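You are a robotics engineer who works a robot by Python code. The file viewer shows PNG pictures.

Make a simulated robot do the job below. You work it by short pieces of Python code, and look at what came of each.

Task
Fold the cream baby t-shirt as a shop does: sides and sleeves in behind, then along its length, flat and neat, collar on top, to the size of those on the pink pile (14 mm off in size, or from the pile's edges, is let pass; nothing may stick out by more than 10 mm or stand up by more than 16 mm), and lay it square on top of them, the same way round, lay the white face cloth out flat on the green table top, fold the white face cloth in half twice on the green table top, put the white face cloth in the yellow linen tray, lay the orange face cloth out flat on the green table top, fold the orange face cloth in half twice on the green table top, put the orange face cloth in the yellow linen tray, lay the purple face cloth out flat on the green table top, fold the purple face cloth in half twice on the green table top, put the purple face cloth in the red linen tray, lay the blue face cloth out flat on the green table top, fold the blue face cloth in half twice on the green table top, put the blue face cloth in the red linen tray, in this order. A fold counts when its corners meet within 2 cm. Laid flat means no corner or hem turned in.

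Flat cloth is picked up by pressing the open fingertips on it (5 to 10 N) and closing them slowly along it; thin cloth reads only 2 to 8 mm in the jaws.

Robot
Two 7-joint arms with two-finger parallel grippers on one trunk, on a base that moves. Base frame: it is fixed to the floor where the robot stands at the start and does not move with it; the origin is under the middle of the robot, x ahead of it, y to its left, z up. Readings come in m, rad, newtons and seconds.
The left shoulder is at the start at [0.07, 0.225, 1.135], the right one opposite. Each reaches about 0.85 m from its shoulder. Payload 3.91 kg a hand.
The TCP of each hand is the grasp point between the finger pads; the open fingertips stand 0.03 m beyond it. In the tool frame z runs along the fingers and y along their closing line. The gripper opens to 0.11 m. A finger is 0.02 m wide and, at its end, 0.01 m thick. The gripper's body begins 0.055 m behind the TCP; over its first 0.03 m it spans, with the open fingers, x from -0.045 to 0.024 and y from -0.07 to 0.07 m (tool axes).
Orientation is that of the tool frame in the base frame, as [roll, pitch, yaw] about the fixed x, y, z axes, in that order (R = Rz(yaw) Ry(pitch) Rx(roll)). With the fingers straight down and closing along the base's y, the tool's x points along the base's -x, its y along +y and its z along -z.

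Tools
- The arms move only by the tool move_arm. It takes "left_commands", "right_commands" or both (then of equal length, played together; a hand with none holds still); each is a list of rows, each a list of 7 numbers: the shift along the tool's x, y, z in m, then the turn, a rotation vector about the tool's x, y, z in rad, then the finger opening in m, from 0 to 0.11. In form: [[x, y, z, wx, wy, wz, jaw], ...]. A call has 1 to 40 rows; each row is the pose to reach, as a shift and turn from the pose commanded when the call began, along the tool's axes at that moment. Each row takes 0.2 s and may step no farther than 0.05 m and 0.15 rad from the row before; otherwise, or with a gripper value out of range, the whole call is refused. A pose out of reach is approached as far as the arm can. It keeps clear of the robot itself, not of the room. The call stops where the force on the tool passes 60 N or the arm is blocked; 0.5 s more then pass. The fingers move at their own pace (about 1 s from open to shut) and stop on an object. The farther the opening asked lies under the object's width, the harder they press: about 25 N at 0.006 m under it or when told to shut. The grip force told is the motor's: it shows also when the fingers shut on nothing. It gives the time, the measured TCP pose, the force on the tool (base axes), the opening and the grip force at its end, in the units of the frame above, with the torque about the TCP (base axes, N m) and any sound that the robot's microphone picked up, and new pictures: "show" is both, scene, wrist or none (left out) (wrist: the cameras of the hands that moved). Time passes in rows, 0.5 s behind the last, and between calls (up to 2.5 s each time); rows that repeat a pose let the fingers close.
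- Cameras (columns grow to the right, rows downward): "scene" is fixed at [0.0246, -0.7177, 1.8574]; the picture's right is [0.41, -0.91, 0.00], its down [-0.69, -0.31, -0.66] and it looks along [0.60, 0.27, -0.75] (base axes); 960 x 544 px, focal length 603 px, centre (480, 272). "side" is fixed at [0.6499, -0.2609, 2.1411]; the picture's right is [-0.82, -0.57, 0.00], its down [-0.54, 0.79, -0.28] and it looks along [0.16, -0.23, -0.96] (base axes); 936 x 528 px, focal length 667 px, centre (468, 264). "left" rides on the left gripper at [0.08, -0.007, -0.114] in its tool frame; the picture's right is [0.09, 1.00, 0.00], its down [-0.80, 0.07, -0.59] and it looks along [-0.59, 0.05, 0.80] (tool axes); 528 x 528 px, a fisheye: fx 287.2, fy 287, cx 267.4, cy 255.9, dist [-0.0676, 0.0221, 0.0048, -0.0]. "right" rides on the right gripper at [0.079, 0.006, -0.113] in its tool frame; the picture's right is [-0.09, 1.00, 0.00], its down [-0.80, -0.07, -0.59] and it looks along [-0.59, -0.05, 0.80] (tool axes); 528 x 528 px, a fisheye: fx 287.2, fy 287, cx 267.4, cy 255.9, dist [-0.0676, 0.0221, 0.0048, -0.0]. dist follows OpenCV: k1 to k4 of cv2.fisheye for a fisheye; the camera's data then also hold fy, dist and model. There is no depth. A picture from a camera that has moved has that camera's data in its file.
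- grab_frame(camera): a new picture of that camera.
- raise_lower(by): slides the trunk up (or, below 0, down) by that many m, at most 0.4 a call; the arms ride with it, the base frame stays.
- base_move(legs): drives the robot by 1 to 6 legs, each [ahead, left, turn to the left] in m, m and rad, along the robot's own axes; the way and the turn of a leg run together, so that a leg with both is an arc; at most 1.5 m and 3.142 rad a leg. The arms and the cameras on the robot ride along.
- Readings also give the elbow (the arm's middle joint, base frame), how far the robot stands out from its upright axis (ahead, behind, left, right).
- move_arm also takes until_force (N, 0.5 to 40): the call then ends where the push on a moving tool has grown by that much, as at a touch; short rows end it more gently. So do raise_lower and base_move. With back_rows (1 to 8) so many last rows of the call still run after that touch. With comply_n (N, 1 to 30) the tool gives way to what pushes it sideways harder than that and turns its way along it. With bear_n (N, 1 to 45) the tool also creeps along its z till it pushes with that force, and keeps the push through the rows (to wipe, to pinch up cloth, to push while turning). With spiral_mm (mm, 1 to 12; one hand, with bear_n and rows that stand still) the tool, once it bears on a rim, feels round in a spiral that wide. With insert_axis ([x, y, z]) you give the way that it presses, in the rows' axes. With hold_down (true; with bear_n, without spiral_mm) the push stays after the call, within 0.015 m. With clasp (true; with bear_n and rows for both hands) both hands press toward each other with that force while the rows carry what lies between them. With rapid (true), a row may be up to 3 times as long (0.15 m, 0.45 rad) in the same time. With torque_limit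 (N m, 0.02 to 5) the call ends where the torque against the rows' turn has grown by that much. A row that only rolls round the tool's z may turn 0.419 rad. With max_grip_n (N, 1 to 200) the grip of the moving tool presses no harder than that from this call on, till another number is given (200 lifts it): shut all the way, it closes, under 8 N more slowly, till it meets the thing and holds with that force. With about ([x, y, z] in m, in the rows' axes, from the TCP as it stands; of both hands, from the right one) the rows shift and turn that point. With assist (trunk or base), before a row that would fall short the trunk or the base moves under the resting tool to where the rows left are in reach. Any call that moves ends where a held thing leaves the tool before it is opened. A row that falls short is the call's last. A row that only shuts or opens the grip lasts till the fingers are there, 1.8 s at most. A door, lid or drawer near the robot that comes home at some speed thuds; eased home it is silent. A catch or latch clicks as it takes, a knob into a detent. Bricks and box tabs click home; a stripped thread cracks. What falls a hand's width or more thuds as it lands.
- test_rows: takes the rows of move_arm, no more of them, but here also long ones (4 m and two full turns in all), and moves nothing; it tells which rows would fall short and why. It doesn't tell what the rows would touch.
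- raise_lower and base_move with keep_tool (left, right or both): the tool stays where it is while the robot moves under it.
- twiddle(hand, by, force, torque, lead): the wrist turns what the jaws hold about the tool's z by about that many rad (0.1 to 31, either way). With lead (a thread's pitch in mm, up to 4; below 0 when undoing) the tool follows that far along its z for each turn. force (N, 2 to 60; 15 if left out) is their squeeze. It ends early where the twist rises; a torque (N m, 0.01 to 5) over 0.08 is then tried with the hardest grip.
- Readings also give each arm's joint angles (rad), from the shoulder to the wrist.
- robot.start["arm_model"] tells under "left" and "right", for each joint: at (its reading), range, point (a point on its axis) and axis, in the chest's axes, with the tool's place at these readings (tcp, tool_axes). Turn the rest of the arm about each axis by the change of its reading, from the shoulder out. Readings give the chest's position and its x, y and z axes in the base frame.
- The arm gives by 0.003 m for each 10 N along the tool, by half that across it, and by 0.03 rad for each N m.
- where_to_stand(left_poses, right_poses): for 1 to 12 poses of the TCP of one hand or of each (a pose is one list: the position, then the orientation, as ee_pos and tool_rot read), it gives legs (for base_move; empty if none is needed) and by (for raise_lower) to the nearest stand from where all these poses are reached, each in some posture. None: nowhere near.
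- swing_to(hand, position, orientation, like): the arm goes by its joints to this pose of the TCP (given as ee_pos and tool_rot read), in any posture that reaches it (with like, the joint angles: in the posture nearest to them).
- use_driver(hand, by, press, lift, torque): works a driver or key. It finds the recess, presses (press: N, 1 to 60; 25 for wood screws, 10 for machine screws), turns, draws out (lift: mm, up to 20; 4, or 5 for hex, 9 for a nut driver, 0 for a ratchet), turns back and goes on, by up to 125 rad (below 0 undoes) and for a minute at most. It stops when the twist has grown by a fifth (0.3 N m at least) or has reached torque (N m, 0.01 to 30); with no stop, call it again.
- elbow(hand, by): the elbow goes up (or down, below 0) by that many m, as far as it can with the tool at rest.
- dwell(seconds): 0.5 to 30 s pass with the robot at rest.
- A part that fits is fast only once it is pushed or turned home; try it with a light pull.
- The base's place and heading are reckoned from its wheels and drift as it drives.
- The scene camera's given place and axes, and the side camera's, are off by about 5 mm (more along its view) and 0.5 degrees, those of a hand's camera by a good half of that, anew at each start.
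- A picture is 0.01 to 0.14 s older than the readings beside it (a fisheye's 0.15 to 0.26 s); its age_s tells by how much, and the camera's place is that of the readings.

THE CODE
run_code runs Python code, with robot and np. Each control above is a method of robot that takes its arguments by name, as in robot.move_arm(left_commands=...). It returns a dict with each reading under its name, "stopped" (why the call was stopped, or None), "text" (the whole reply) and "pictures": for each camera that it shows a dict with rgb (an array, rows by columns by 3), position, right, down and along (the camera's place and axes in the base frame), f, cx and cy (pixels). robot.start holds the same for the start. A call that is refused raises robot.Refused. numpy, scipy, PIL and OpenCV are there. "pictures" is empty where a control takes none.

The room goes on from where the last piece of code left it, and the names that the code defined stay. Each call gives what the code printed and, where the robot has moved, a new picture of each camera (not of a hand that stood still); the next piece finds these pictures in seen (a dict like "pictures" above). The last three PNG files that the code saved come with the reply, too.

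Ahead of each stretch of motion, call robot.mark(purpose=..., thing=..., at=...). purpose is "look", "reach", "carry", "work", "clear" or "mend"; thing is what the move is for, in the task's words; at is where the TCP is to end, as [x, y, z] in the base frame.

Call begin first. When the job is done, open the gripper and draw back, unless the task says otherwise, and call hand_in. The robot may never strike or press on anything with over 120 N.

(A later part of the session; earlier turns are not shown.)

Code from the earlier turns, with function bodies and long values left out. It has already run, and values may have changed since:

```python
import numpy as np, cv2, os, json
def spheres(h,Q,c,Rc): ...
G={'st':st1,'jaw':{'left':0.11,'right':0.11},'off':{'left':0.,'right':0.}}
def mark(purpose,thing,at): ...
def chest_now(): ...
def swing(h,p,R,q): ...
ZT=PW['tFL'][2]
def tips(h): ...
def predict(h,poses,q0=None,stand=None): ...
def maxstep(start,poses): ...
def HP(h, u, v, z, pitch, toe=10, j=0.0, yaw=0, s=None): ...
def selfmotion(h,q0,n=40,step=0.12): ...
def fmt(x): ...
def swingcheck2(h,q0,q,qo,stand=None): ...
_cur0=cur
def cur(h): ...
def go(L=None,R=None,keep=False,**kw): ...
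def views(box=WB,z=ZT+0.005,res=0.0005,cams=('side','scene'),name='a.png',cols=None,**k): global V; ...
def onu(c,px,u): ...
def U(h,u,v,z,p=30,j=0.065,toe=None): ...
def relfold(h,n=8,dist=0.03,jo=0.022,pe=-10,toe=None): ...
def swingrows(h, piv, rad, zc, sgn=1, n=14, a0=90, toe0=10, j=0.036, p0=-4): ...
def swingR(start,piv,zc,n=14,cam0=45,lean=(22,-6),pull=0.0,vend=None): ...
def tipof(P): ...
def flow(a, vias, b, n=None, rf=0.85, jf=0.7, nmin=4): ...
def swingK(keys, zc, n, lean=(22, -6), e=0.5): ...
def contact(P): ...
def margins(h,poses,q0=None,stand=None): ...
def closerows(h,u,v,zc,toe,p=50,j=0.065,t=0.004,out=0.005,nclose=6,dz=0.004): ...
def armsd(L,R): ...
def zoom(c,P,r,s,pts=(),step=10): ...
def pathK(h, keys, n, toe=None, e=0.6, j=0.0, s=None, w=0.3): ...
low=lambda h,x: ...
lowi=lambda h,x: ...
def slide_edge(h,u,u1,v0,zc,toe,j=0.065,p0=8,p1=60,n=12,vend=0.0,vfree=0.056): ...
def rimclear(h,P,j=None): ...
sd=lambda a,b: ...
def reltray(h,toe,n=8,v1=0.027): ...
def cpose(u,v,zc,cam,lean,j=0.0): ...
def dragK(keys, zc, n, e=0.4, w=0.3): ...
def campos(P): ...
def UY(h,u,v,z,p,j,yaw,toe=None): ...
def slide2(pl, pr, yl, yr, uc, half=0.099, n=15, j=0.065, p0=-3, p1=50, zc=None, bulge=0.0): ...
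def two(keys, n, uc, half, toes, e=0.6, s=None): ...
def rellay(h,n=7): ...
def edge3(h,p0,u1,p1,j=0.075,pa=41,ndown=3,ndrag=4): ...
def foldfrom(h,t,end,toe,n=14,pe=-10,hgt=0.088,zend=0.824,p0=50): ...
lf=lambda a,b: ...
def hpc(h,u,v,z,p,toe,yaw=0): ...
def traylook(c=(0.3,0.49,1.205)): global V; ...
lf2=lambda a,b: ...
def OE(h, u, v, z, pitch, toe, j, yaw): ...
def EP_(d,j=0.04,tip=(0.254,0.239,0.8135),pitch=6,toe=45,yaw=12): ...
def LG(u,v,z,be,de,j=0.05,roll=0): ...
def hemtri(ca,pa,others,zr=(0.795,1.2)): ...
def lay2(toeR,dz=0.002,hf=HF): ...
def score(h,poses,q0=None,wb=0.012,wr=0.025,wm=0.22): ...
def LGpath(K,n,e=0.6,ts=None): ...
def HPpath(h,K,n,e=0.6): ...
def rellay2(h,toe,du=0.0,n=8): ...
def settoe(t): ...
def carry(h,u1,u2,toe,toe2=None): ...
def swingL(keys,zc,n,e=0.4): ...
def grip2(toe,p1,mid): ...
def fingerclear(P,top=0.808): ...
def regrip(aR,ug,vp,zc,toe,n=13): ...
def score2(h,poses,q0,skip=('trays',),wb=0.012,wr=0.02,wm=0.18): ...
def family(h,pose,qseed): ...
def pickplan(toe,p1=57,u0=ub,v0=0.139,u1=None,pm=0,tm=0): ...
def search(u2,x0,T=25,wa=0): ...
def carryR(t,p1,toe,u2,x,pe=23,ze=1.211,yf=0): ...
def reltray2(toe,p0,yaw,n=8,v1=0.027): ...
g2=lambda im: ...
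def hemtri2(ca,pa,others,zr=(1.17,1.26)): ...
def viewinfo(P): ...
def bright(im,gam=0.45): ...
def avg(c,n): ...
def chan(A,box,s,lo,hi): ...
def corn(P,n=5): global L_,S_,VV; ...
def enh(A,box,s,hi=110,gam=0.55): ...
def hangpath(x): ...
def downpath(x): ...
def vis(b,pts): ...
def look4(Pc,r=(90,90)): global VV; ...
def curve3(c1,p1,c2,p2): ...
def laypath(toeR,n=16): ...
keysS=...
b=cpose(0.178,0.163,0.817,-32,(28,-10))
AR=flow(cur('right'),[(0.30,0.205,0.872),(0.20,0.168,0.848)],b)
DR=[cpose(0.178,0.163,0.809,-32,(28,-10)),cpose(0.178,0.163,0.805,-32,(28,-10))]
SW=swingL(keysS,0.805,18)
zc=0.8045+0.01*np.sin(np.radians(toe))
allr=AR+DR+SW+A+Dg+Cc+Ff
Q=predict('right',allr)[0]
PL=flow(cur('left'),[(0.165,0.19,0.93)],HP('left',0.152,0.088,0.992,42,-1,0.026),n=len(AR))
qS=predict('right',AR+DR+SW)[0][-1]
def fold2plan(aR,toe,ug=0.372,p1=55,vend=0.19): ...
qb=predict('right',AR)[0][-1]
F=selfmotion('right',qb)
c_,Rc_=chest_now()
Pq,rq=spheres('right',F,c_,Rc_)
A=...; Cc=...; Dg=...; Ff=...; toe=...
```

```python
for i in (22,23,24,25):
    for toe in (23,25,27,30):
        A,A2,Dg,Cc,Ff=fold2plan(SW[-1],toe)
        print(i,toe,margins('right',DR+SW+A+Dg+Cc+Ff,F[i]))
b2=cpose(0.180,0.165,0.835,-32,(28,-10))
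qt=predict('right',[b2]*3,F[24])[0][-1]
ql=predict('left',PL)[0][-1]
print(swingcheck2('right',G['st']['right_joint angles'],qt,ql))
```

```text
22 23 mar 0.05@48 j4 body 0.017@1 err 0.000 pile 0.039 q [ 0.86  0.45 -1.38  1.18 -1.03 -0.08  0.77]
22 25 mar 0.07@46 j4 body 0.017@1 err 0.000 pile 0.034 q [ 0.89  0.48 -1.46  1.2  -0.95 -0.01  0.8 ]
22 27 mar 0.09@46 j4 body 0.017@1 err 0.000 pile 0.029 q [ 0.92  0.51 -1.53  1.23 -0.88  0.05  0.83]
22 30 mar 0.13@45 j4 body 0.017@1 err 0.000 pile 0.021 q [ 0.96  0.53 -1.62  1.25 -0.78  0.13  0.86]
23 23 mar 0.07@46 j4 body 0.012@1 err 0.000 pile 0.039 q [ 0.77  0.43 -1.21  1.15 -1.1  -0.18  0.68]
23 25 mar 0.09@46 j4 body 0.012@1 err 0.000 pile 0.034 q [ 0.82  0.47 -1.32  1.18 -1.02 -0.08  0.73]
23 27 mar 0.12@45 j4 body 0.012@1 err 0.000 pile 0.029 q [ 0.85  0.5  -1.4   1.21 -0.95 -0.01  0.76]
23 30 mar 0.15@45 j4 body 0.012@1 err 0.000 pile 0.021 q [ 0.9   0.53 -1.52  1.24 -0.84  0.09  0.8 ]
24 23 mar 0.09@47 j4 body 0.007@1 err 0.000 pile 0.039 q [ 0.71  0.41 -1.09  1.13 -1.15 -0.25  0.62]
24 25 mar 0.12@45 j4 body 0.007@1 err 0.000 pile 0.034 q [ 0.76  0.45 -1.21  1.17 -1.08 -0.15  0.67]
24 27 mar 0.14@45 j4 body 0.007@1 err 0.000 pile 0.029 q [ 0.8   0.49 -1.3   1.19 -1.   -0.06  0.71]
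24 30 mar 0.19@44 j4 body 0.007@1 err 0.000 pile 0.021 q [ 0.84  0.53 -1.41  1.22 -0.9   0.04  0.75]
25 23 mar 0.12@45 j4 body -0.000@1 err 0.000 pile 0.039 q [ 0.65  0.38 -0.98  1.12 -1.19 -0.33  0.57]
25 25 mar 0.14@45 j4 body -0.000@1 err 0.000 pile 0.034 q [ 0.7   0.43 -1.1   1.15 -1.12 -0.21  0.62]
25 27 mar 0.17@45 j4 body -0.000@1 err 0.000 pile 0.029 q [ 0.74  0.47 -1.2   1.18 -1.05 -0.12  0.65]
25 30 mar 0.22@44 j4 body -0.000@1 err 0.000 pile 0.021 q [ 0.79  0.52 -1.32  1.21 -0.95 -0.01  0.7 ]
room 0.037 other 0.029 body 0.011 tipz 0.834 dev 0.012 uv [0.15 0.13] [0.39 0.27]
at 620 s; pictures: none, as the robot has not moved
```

```python
PL=flow(cur('left'),[(0.165,0.19,0.93)],HP('left',0.152,0.088,0.992,42,-1,0.026),n=10)
print(margins('left',PL),maxstep(cur('left'),PL))
Rj=[(cur('right')[0]+np.array([0,0,0.0]),cur('right')[1],0.0)]
mark('clear','purple face cloth',tuple(PL[-1][0]))
# the right hand starts along its way (and shuts its fingers) while the left one draws back
bm=cpose(0.32,0.205,0.862,-12,(14,2))
RM=flow(cur('right'),[],bm,n=10)
print(margins('right',RM),armsd(PL,RM).min())
r=go(PL,RM)
qt=predict('right',[b2]*3,0.5*(F[23]+F[24]))[0][-1]
print(swingcheck2('right',G['st']['right_joint angles'],qt,G['st']['left_joint angles']))
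views(box=(0.12,0.07,0.45,0.27),z=ZT+0.005,res=0.0005,cams=('side','left'),cols=2)
```

```text
mar 0.15@9 j3 body 0.026@0 err 0.000  q [-0.68 -0.04  0.09  2.36 -0.36 -0.94 -1.49] 0.9185908862746525
mar 0.15@0 j4 body 0.044@9 err 0.000 shelf 0.040 q [ 0.83  0.25 -1.19  1.17 -1.18 -0.52  1.02] 0.122
  > left joints allow a turn about the tool's z of: [2.618, 0.0]
  > right joints allow a turn about the tool's z of: [2.793, -4.887]
  > stops so far: 1
L tcp [0.1522 0.0677 1.0129] cam 180 lean [  0.5 -42.2] jaw 0.0260 gf 0.1 F [-1.8 -1.1 -3.9] q [-0.67 -0.11  0.14  2.36 -0.44 -0.94 -1.51] elb [ 0.26 -0.4   1.13]
R tcp [0.3175 0.2024 0.8946] cam 348 lean [14.   2.3] jaw 0.0000 gf 19.5 F [ 0.3 -0.6  0.9] q [ 0.87  0.25 -1.24  1.18 -1.18 -0.48  1.05] elb [0.64 0.09 1.2 ]
room 0.094 other 0.031 body 0.014 tipz 0.836 dev 0.016 uv [0.15 0.13] [0.32 0.24]
at 624 s; pictures: scene, right, left, side, a.png
```

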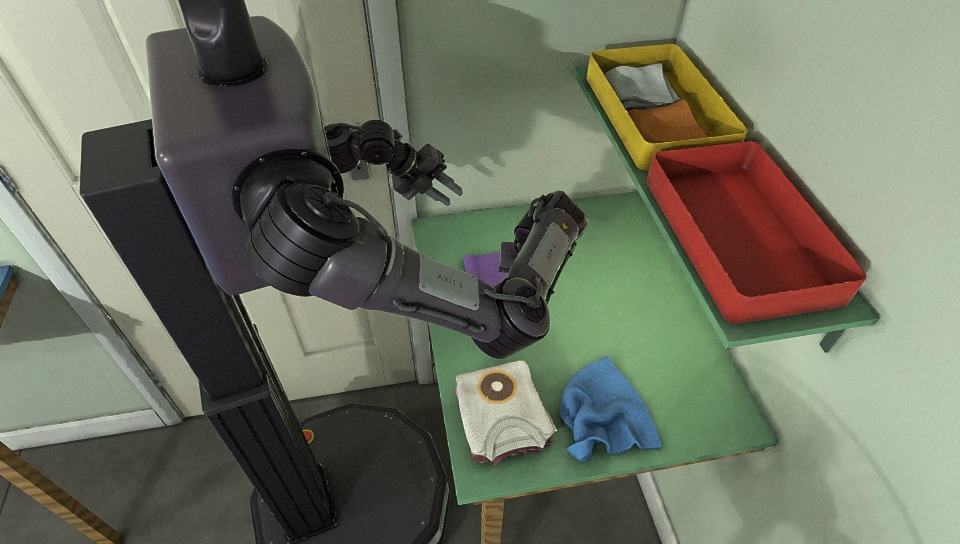

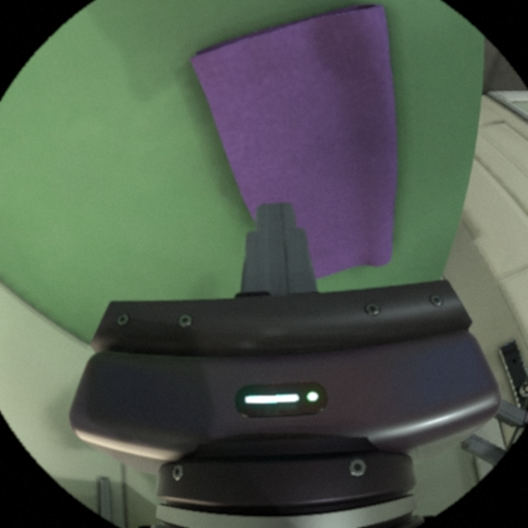

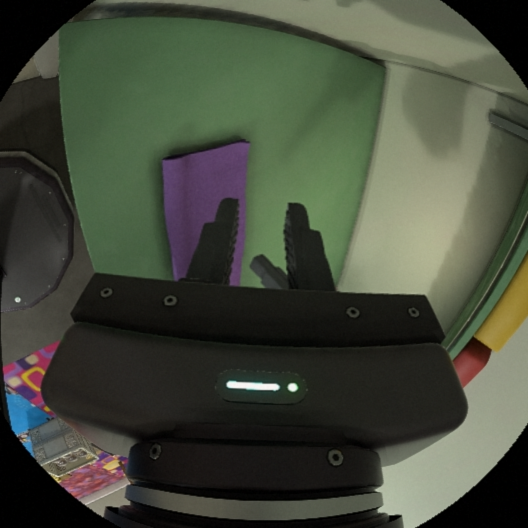

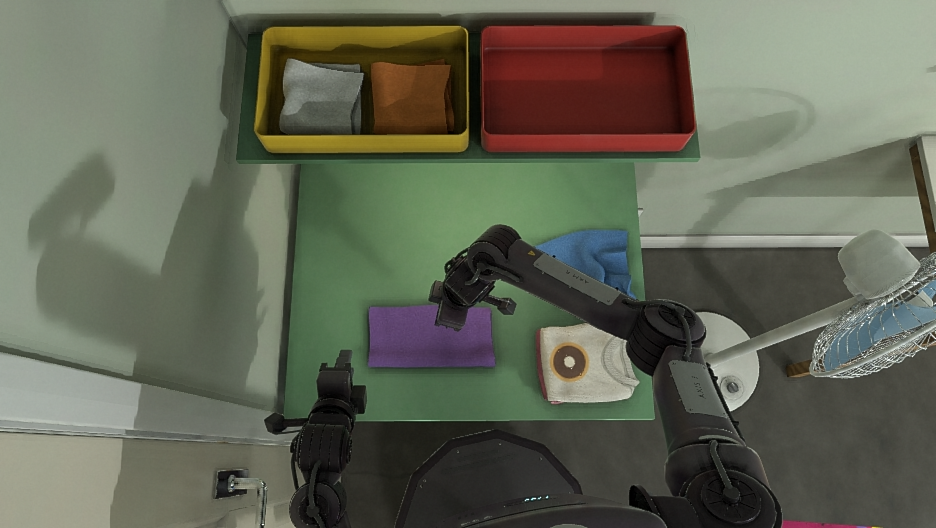

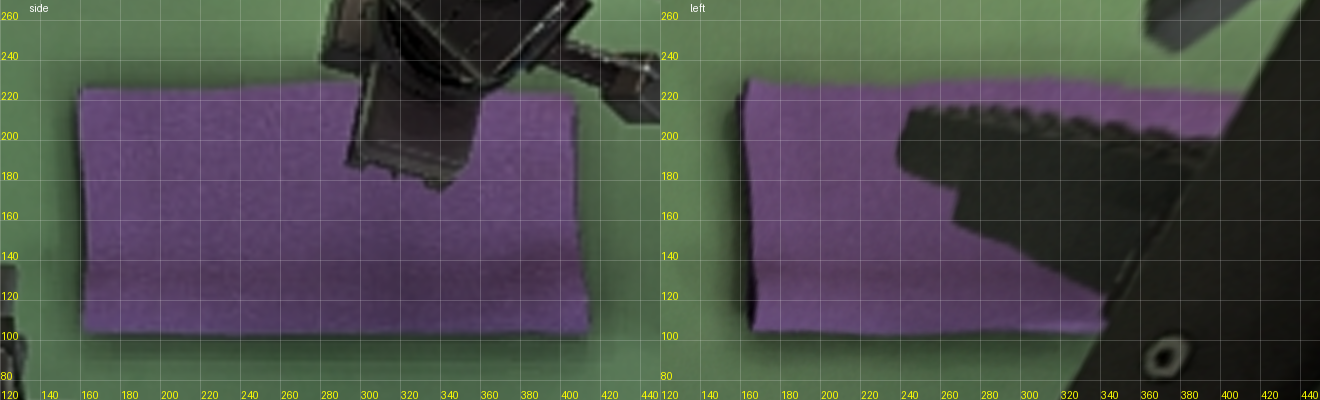

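```python
mark('reach','purple face cloth',tuple(cpose(0.181,0.165,0.805,-32,(28,-10))[0]))
r=swing('right',b2[0],b2[1],qt)
G['cmd'].pop('right',None)
print(contact(cur('right')))
keysS=[(0.181,0.165,-32,28,-10),(0.187,0.117,-13,28,-10),(0.211,0.070,8,27,-11),(0.258,0.032,30,26,-12),(0.303,0.0168,48,25,-13),(0.34,0.010,61,24,-14),(0.374,0.008,73,24,-14)]
DR=[cpose(0.181,0.165,z,-32,(28,-10)) for z in (0.824,0.814,0.808,0.805)]
SW=swingL(keysS,0.805,18)
print(margins('right',DR+SW))
r=go(None,DR,keep=True)
```

```text
> stops so far: 1
L tcp [0.1512 0.0672 1.013 ] cam 180 lean [  0.5 -42.2] jaw 0.0260 gf 0.0 F [-2.  -1.3 -3.8] q [-0.66 -0.11  0.14  2.36 -0.44 -0.94 -1.51] elb [ 0.26 -0.4   1.13]
R tcp [0.1844 0.1594 0.8663] cam 326 lean [27.8 -9.5] jaw 0.0000 gf 19.7 F [-2.  -1.4  1.3] q [ 0.35 -0.06 -0.82  1.15 -0.45 -0.85  0.48] elb [ 0.58 -0.04  1.1 ]
[0.1798 0.1647 0.8353]
mar 0.32@3 j1 body 0.010@3 err 0.000 pile 0.041 q [ 0.72  0.64 -1.94  1.85 -0.05 -0.8  -0.63]
  > right joints allow a turn about the tool's z of: [0.175, -5.236]
  > stops so far: 1
L tcp [0.1513 0.0666 1.0132] cam 180 lean [  0.5 -42.2] jaw 0.0260 gf 0.0 F [-2.  -1.4 -3.5] q [-0.66 -0.11  0.14  2.36 -0.44 -0.94 -1.51] elb [ 0.26 -0.4   1.13]
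R tcp [0.1854 0.1591 0.8377] cam 326 lean [27.9 -9.5] jaw 0.0000 gf 19.5 F [-0.6 -3.8  3.2] q [ 0.36 -0.08 -0.85  1.04 -0.4  -0.77  0.45] elb [ 0.57 -0.04  1.11]
at 627 s; pictures: scene, right, side
```

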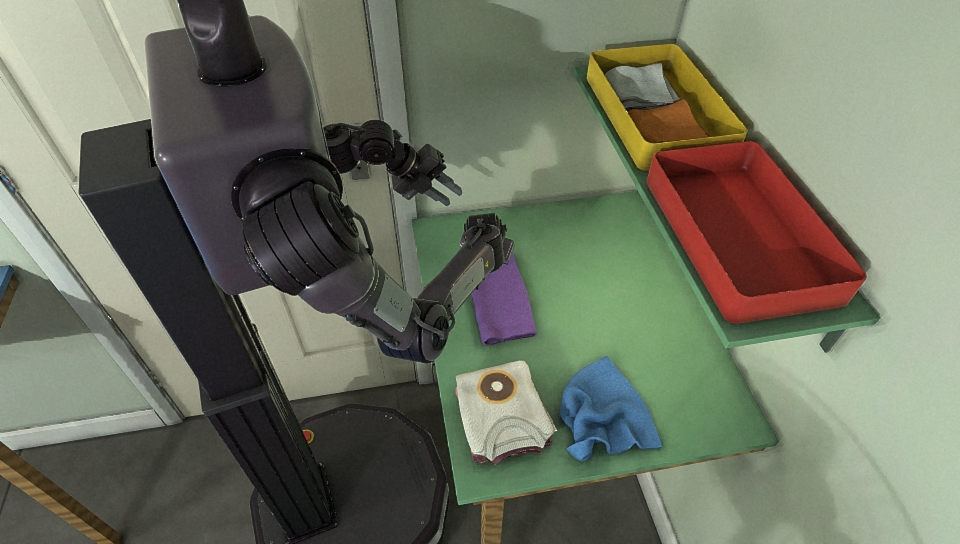

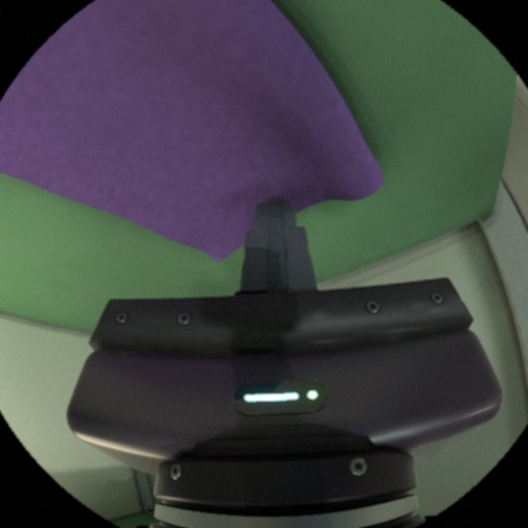

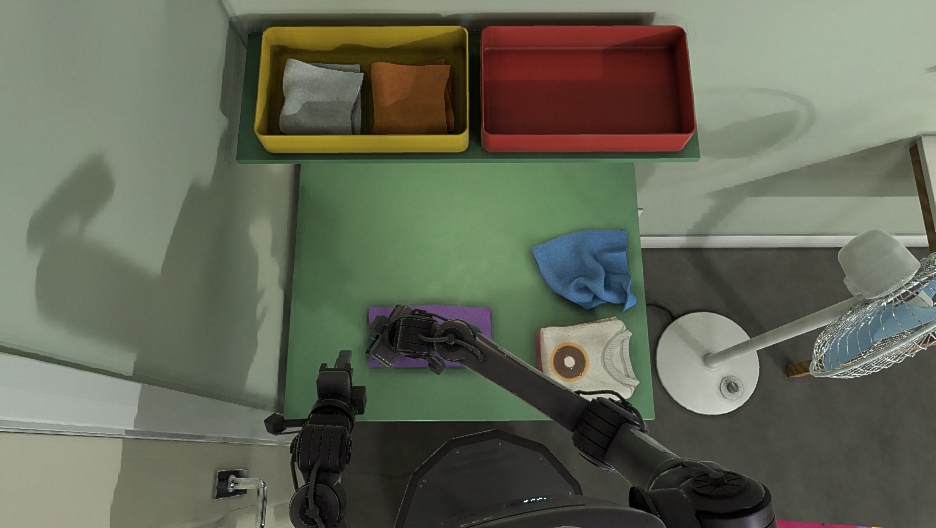

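```python
print(contact(_cur0('right')))
SW=swingL(keysS,0.8046,18)
PLs=[cur('left')]*18
print(armsd(PLs,SW).min())
mark('work','purple face cloth',tuple(SW[-1][0]))
r=go(None,SW,keep=True)
views(box=(0.22,-0.05,0.52,0.30),z=ZT+0.005,res=0.0005,cams=('side','left','right'),cols=3)
```

```text
[0.1807 0.1644 0.8067]
0.051
  > right joints allow a turn about the tool's z of: [5.061, -2.967]
  > stops so far: 1
L tcp [0.1523 0.0671 1.0134] cam 180 lean [  0.6 -42.2] jaw 0.0260 gf 0.1 F [-2.2 -1.  -3.2] q [-0.66 -0.11  0.14  2.36 -0.44 -0.94 -1.51] elb [ 0.26 -0.4   1.13]
R tcp [0.3822 0.0088 0.8366] cam 71 lean [ 23.8 -13.7] jaw 0.0000 gf 19.4 F [-1.2 -0.8  0.8] q [ 0.72  0.63 -1.96  1.86 -0.03 -0.81 -0.63] elb [0.76 0.05 1.19]
at 630 s; pictures: scene, right, side, a.png
```

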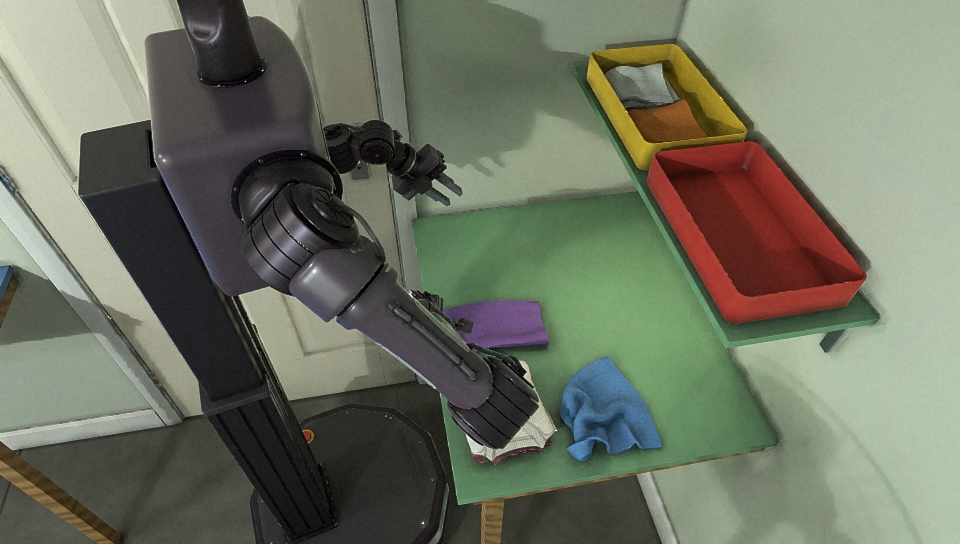

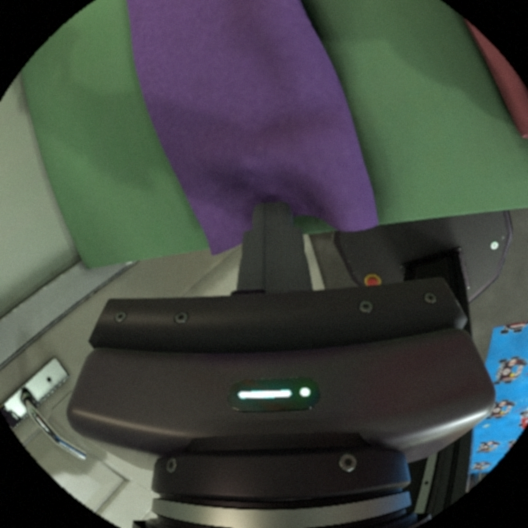

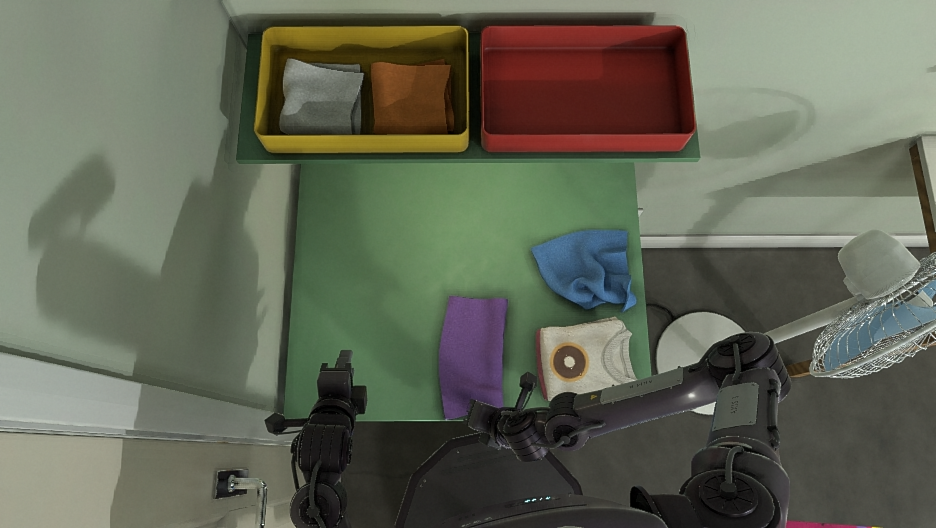

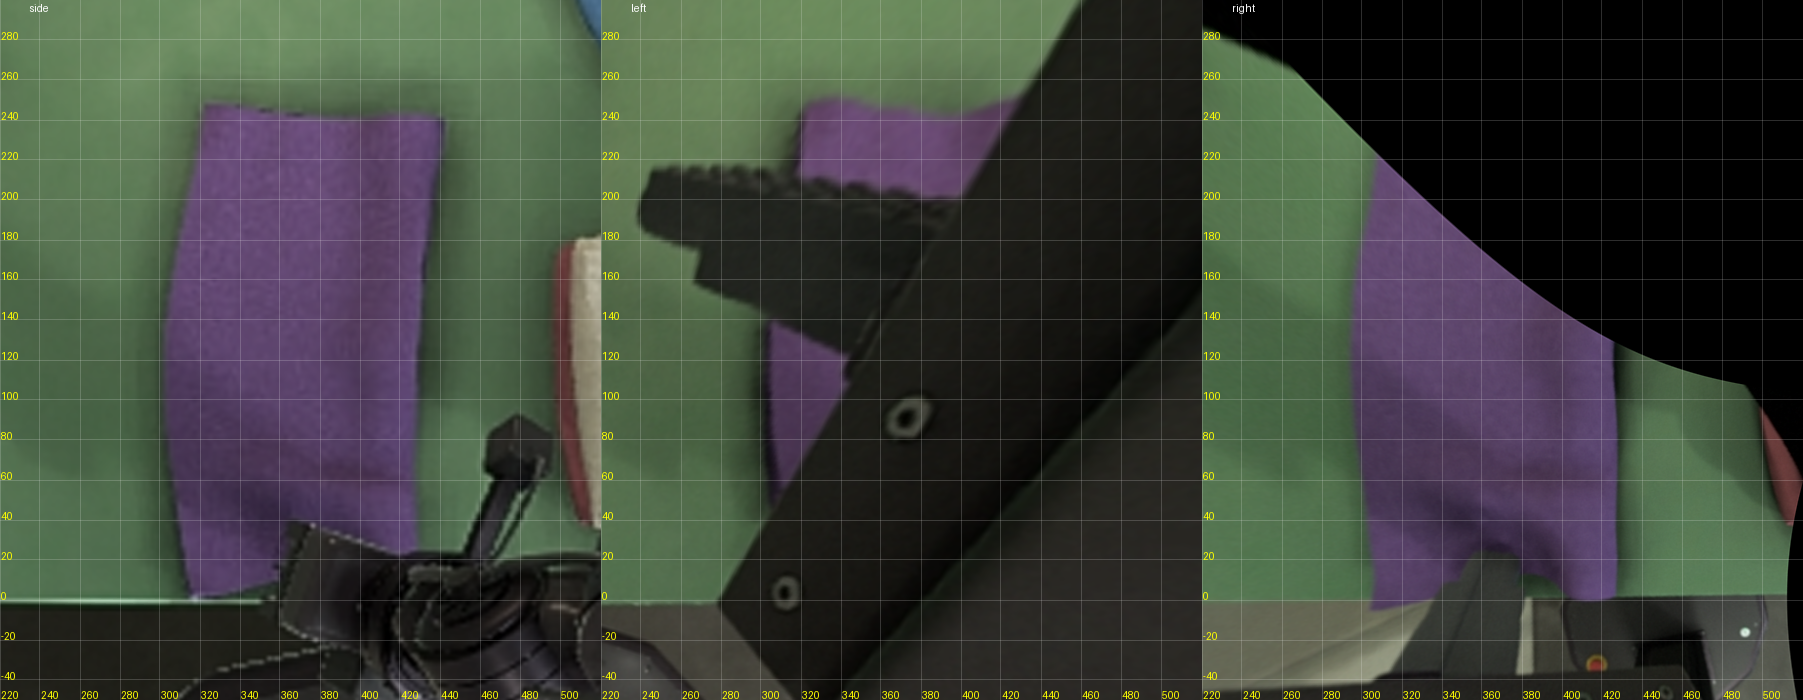

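```python
toe=28;settoe(toe)
aR=cur('right')
A,A2,Dg,Cc,Ff=fold2plan(aR,toe,ug=0.369)
print(margins('right',A+Dg+Cc+Ff),maxstep(aR,A))
mark('reach','purple face cloth',tuple(A[-1][0]))
r=go(None,A2[:11])
views(box=(0.27,-0.05,0.47,0.28),z=ZT+0.005,res=0.0004,cams=('side','left','right'),cols=3)
```

```text
mar 0.16@25 j4 body 0.029@35 err 0.000 pile 0.027 q [ 0.82  0.48 -1.33  1.18 -0.98 -0.02  0.71] 0.8157465003899936
  > right joints allow a turn about the tool's z of: [4.538, -2.793]
  > stops so far: 1
L tcp [0.152  0.0671 1.0133] cam 180 lean [  0.6 -42.1] jaw 0.0260 gf 0.1 F [-1.8 -0.5 -3. ] q [-0.66 -0.11  0.14  2.36 -0.44 -0.94 -1.51] elb [ 0.26 -0.4   1.13]
R tcp [ 0.3853 -0.0229  0.832 ] cam 22 lean [ 28.3 -35.2] jaw 0.0754 gf 0.1 F [-0.4 -1.8  1. ] q [ 0.34  0.51 -2.04  1.67  1.05 -0.67 -0.47] elb [ 0.74 -0.04  1.12]
at 634 s; pictures: scene, right, side, a.png
```

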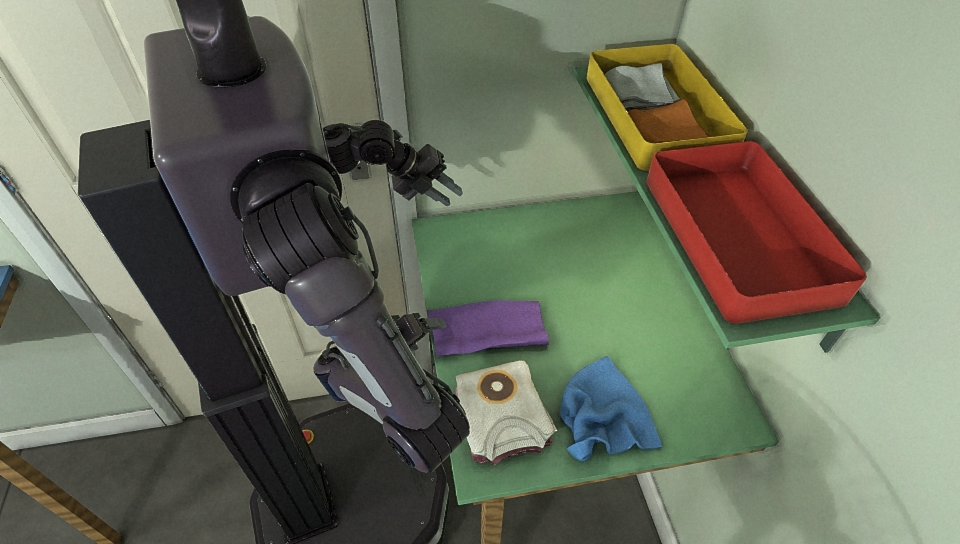

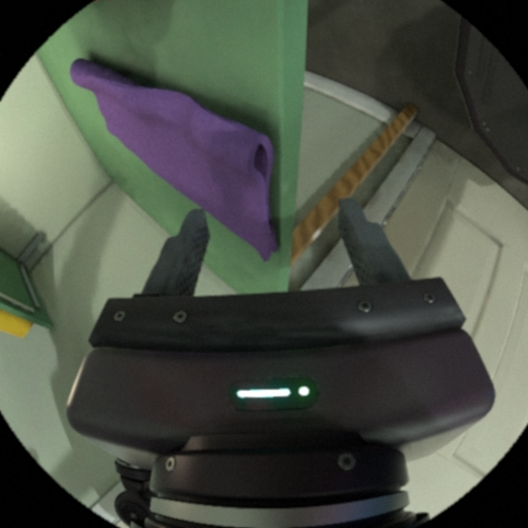

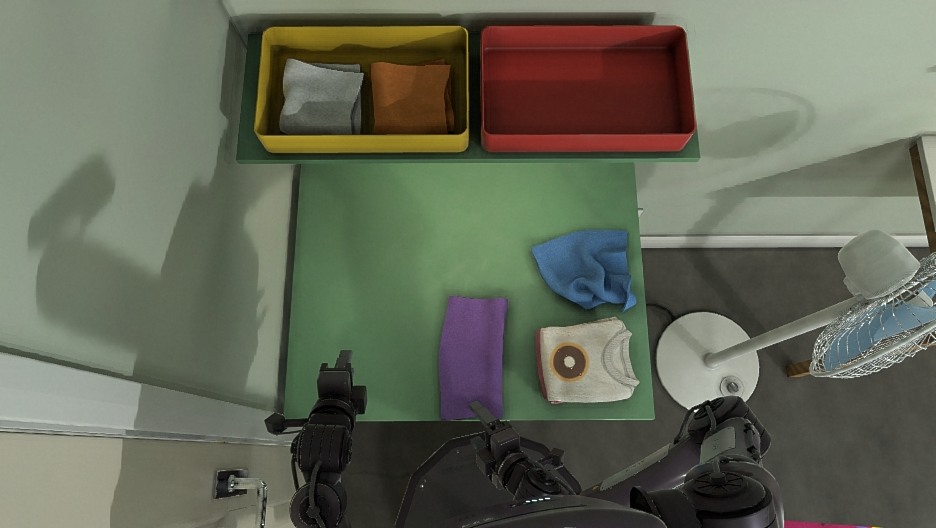

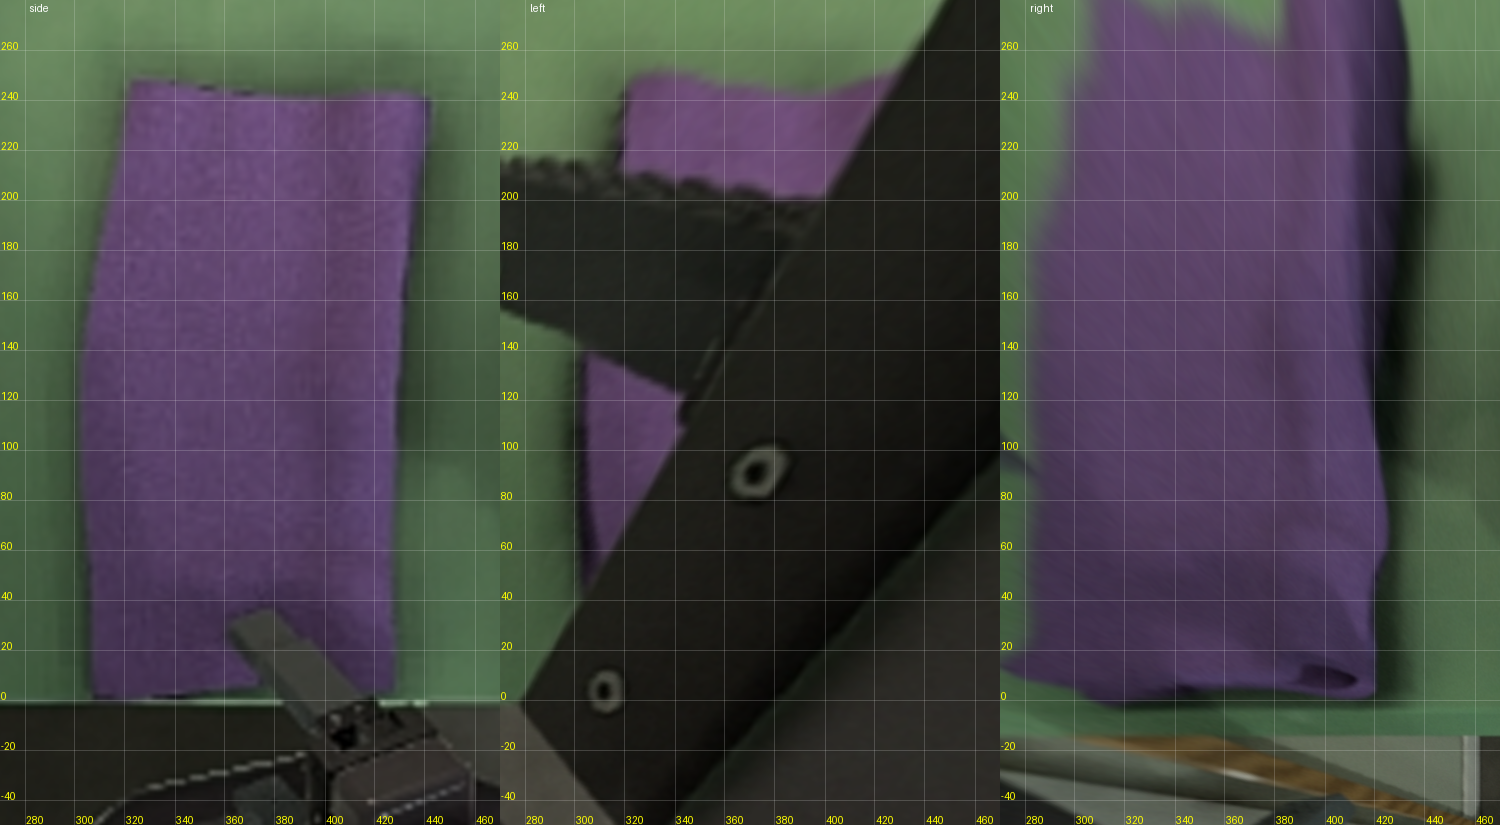

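```python
zc=0.8045+0.01*np.sin(np.radians(toe));ug=0.368
D1=[U('right',ug,0.030,zc+0.018,42,0.075,toe),U('right',ug,0.030,zc+0.009,42,0.075,toe),U('right',ug,0.030,zc+0.003,41,0.075,toe),U('right',ug,0.030,zc,41,0.075,toe)]
print(tips('right'),maxstep(cur('right'),D1))
for P in D1[-1:]:print('lower finger',P[0]+P[1]@np.array([0,P[2]/2,0.03]))
Dg=[U('right',ug+0.004*s,0.030-0.028*s,zc-0.0012,41+14*s,0.075-0.019*s,toe) for s in np.linspace(0.2,1,5)]
print(margins('right',D1+Dg))
r=go(None,D1+Dg,keep=True)
views(box=(0.27,-0.06,0.47,0.26),z=ZT+0.005,res=0.0004,cams=('side','scene','right'),cols=3)
```

```text
[[ 0.3689  0.0285  0.8431]
 [ 0.3693  0.0222  0.8374]
 [ 0.3728 -0.0335  0.7867]
 [ 0.3732 -0.0398  0.781 ]] 0.3314878395611232
lower finger [ 0.368  -0.0266  0.76  ]
mar 0.18@8 j4 body 0.049@8 err 0.000  q [ 0.19  0.33 -2.07  1.31  1.29 -0.49 -0.5 ]
  > right joints allow a turn about the tool's z of: [4.538, -2.618]
  > stops so far: 1
L tcp [0.1519 0.067  1.0132] cam 180 lean [  0.6 -42.1] jaw 0.0260 gf 0.2 F [-2.5 -0.2 -3.2] q [-0.66 -0.11  0.14  2.36 -0.44 -0.94 -1.5 ] elb [ 0.26 -0.4   1.13]
R tcp [ 0.3857 -0.0359  0.8009] cam 24 lean [ 28.4 -46.2] jaw 0.0559 gf 0.7 F [-0.1 -0.   0.1] q [ 0.17  0.34 -2.03  1.31  1.28 -0.46 -0.53] elb [ 0.71 -0.09  1.09]
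at 636 s; pictures: scene, right, side, a.png
```

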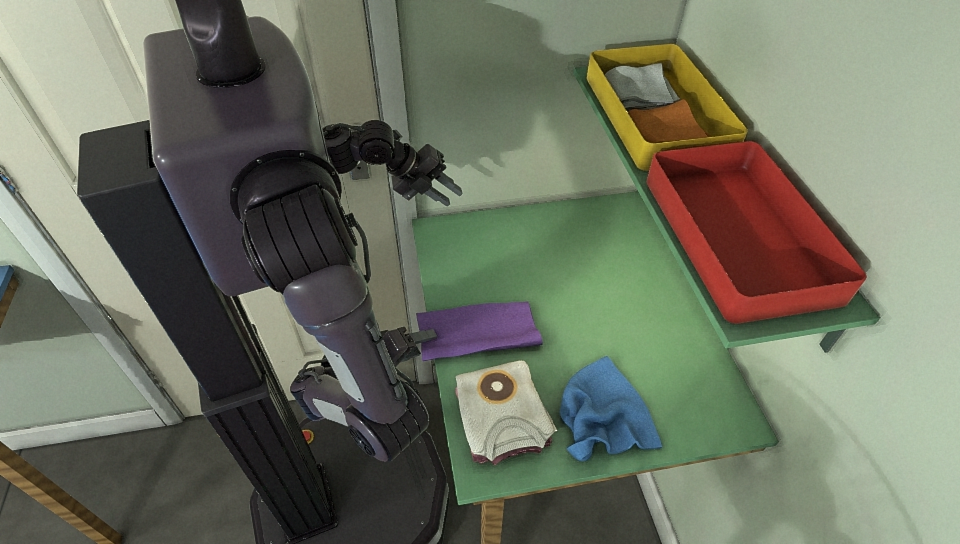

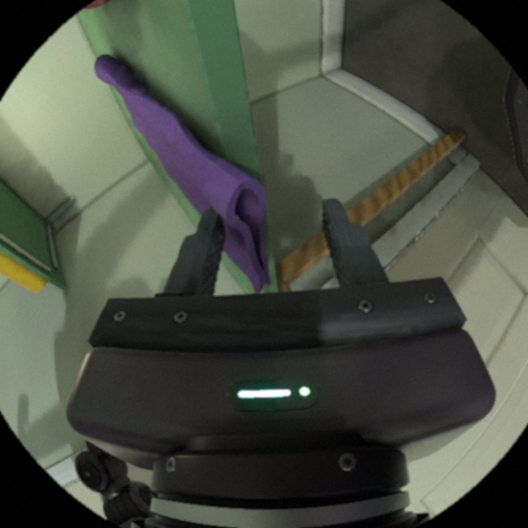

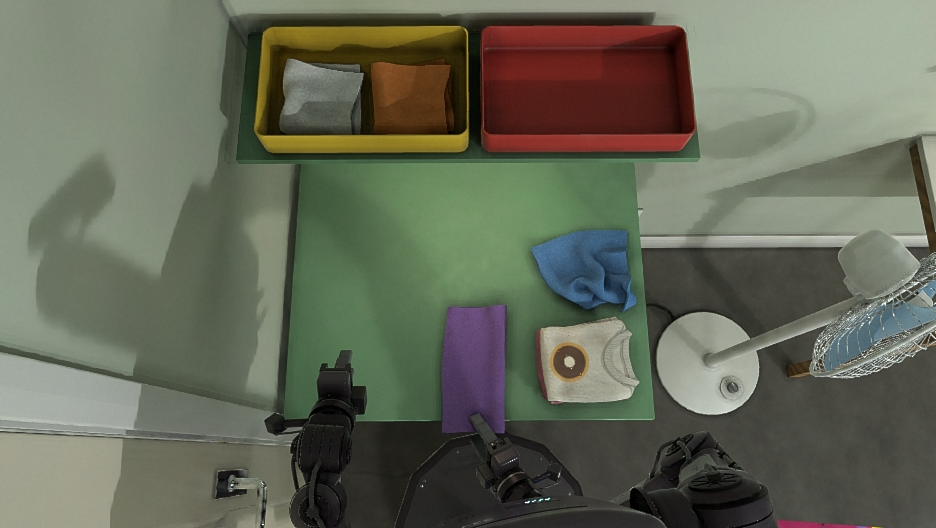

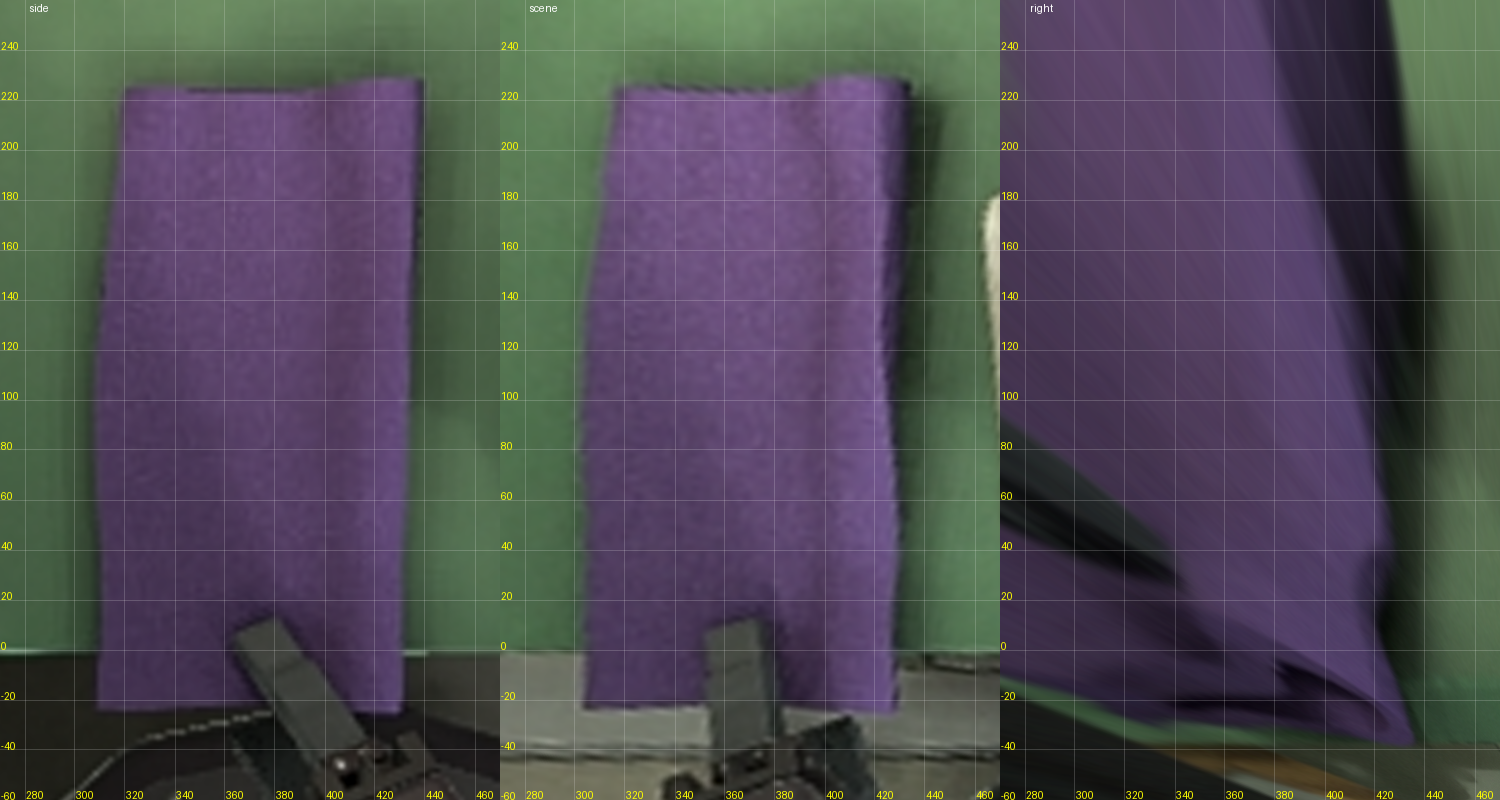

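```python
Cc=closerows('right',0.372,0.002,zc,toe,p=55,t=0.007,dz=0.004,out=0.005,j=0.056)
r=go(None,Cc)
tr=tips('right')[1:3].mean(0);print(tr)
views(box=(0.27,-0.06,0.47,0.26),z=ZT+0.005,res=0.0004,cams=('side','scene'),cols=3)
```

```text
> right joints allow a turn about the tool's z of: [4.712, -2.443]
  > stops so far: 1
L tcp [0.1519 0.067  1.0132] cam 180 lean [  0.6 -42.1] jaw 0.0260 gf 0.1 F [-2.6 -0.5 -3. ] q [-0.66 -0.11  0.14  2.36 -0.44 -0.94 -1.51] elb [ 0.26 -0.4   1.13]
R tcp [ 0.3857 -0.0266  0.826 ] cam 24 lean [ 28.2 -46.2] jaw 0.0053 gf 17.5 F [-0.4 -1.4 -0.3] q [ 0.14  0.41 -1.94  1.46  1.26 -0.42 -0.65] elb [ 0.73 -0.09  1.1 ]
[ 0.3715 -0.005   0.8108]
at 638 s; pictures: scene, right, side, a.png
```

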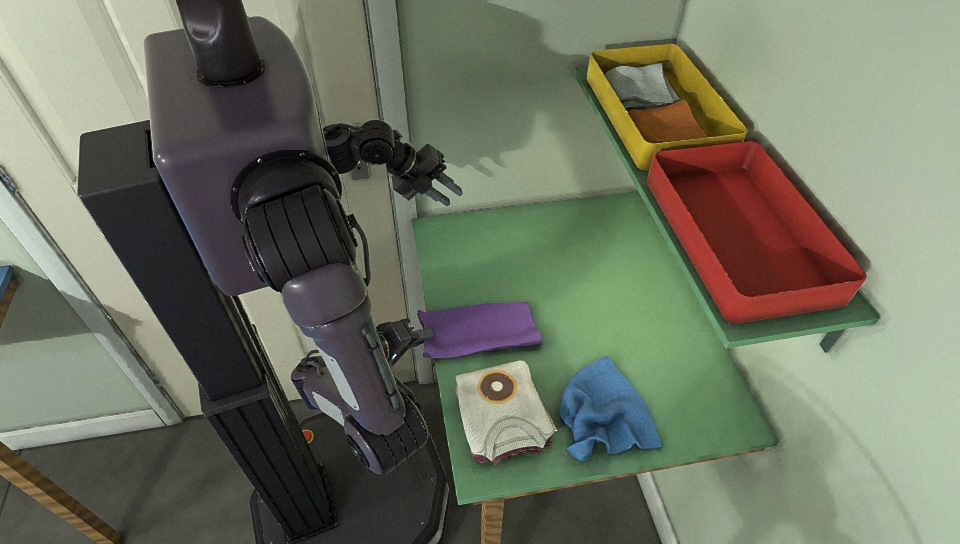

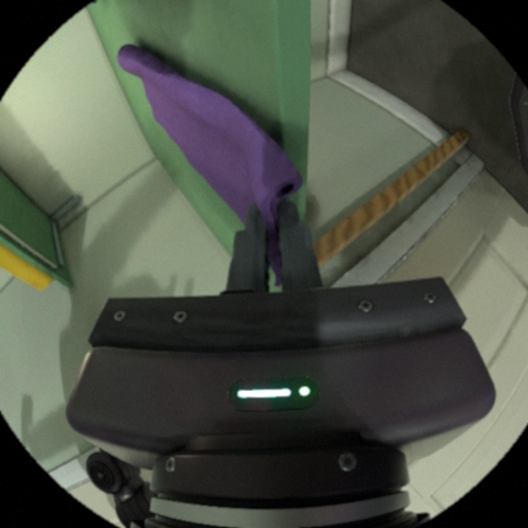

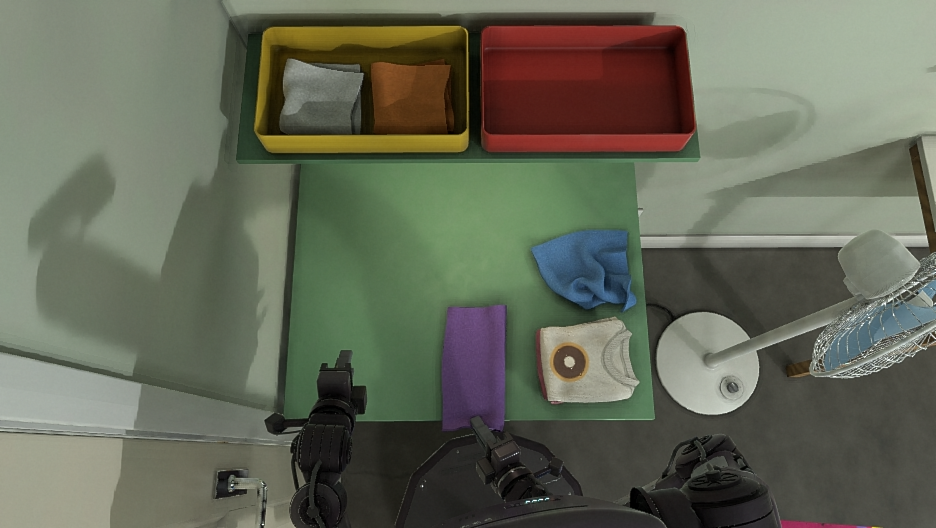

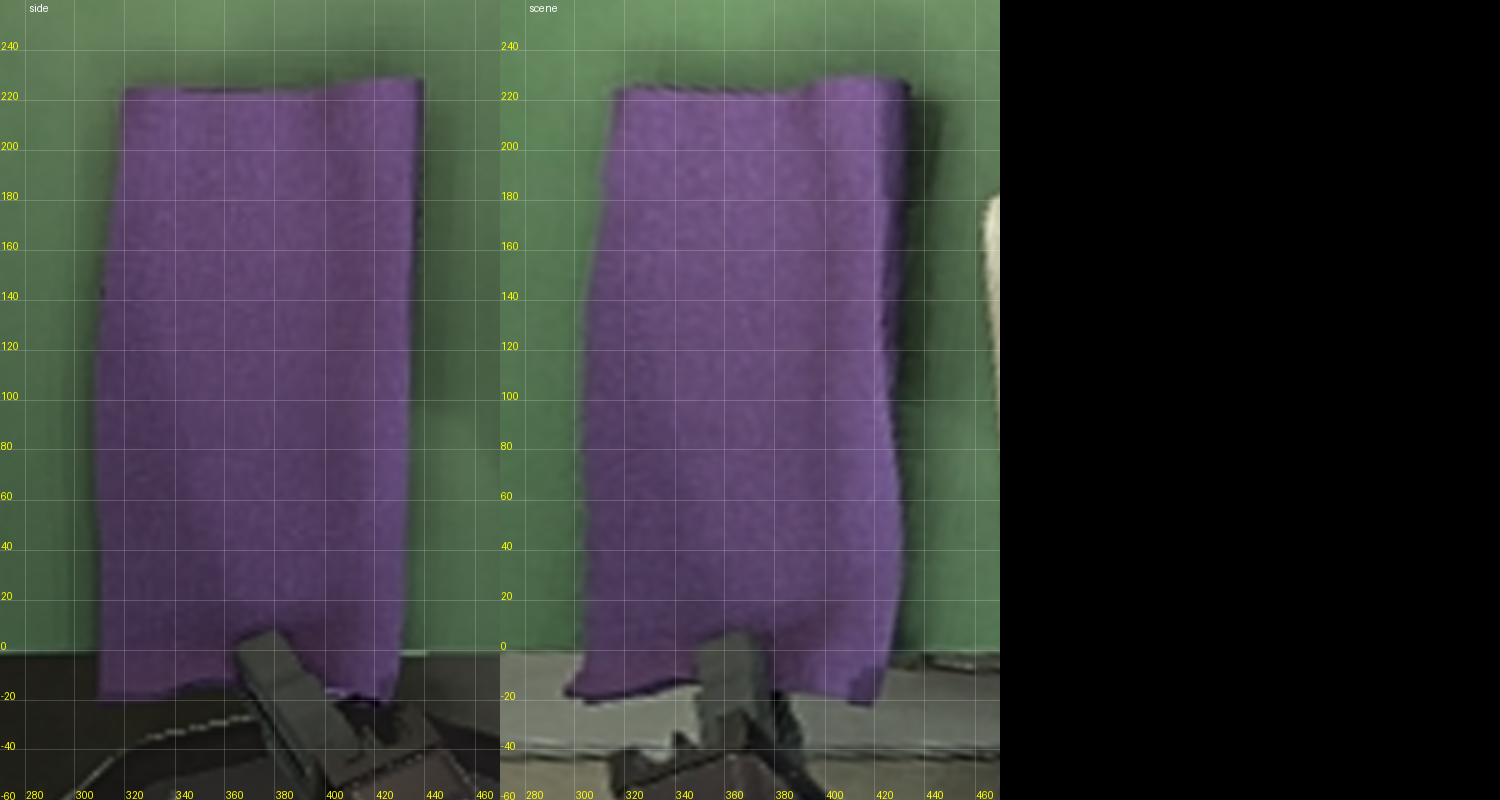

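```python
Ff=foldfrom('right',tr,(0.380,0.195),toe,16,pe=-12,zend=0.831,p0=55)
print(margins('right',Ff),maxstep(cur('right'),Ff))
mark('work','purple face cloth',tuple(Ff[-1][0]))
r=go(None,Ff)
views(box=(0.27,0.05,0.49,0.28),z=ZT+0.005,res=0.0004,cams=('side','left','right'),cols=3)
```

```text
mar 0.25@0 j4 body 0.027@5 err 0.000 pile 0.028 q [ 0.76  0.48 -1.21  1.15 -1.04 -0.07  0.63] 0.6376642477958979
  > right joints allow a turn about the tool's z of: [3.142, -4.363]
  > stops so far: 1
L tcp [0.152  0.0673 1.0132] cam 180 lean [  0.6 -42.1] jaw 0.0260 gf 0.2 F [-2.2 -1.2 -3.3] q [-0.67 -0.11  0.14  2.36 -0.44 -0.94 -1.51] elb [ 0.26 -0.4   1.13]
R tcp [0.3938 0.2005 0.8571] cam 354 lean [28.  10.5] jaw 0.0051 gf 17.0 F [-1.6 -2.5  2.5] q [ 0.72  0.49 -1.16  1.18 -1.06 -0.12  0.62] elb [0.72 0.06 1.18]
at 642 s; pictures: scene, right, side, a.png
```

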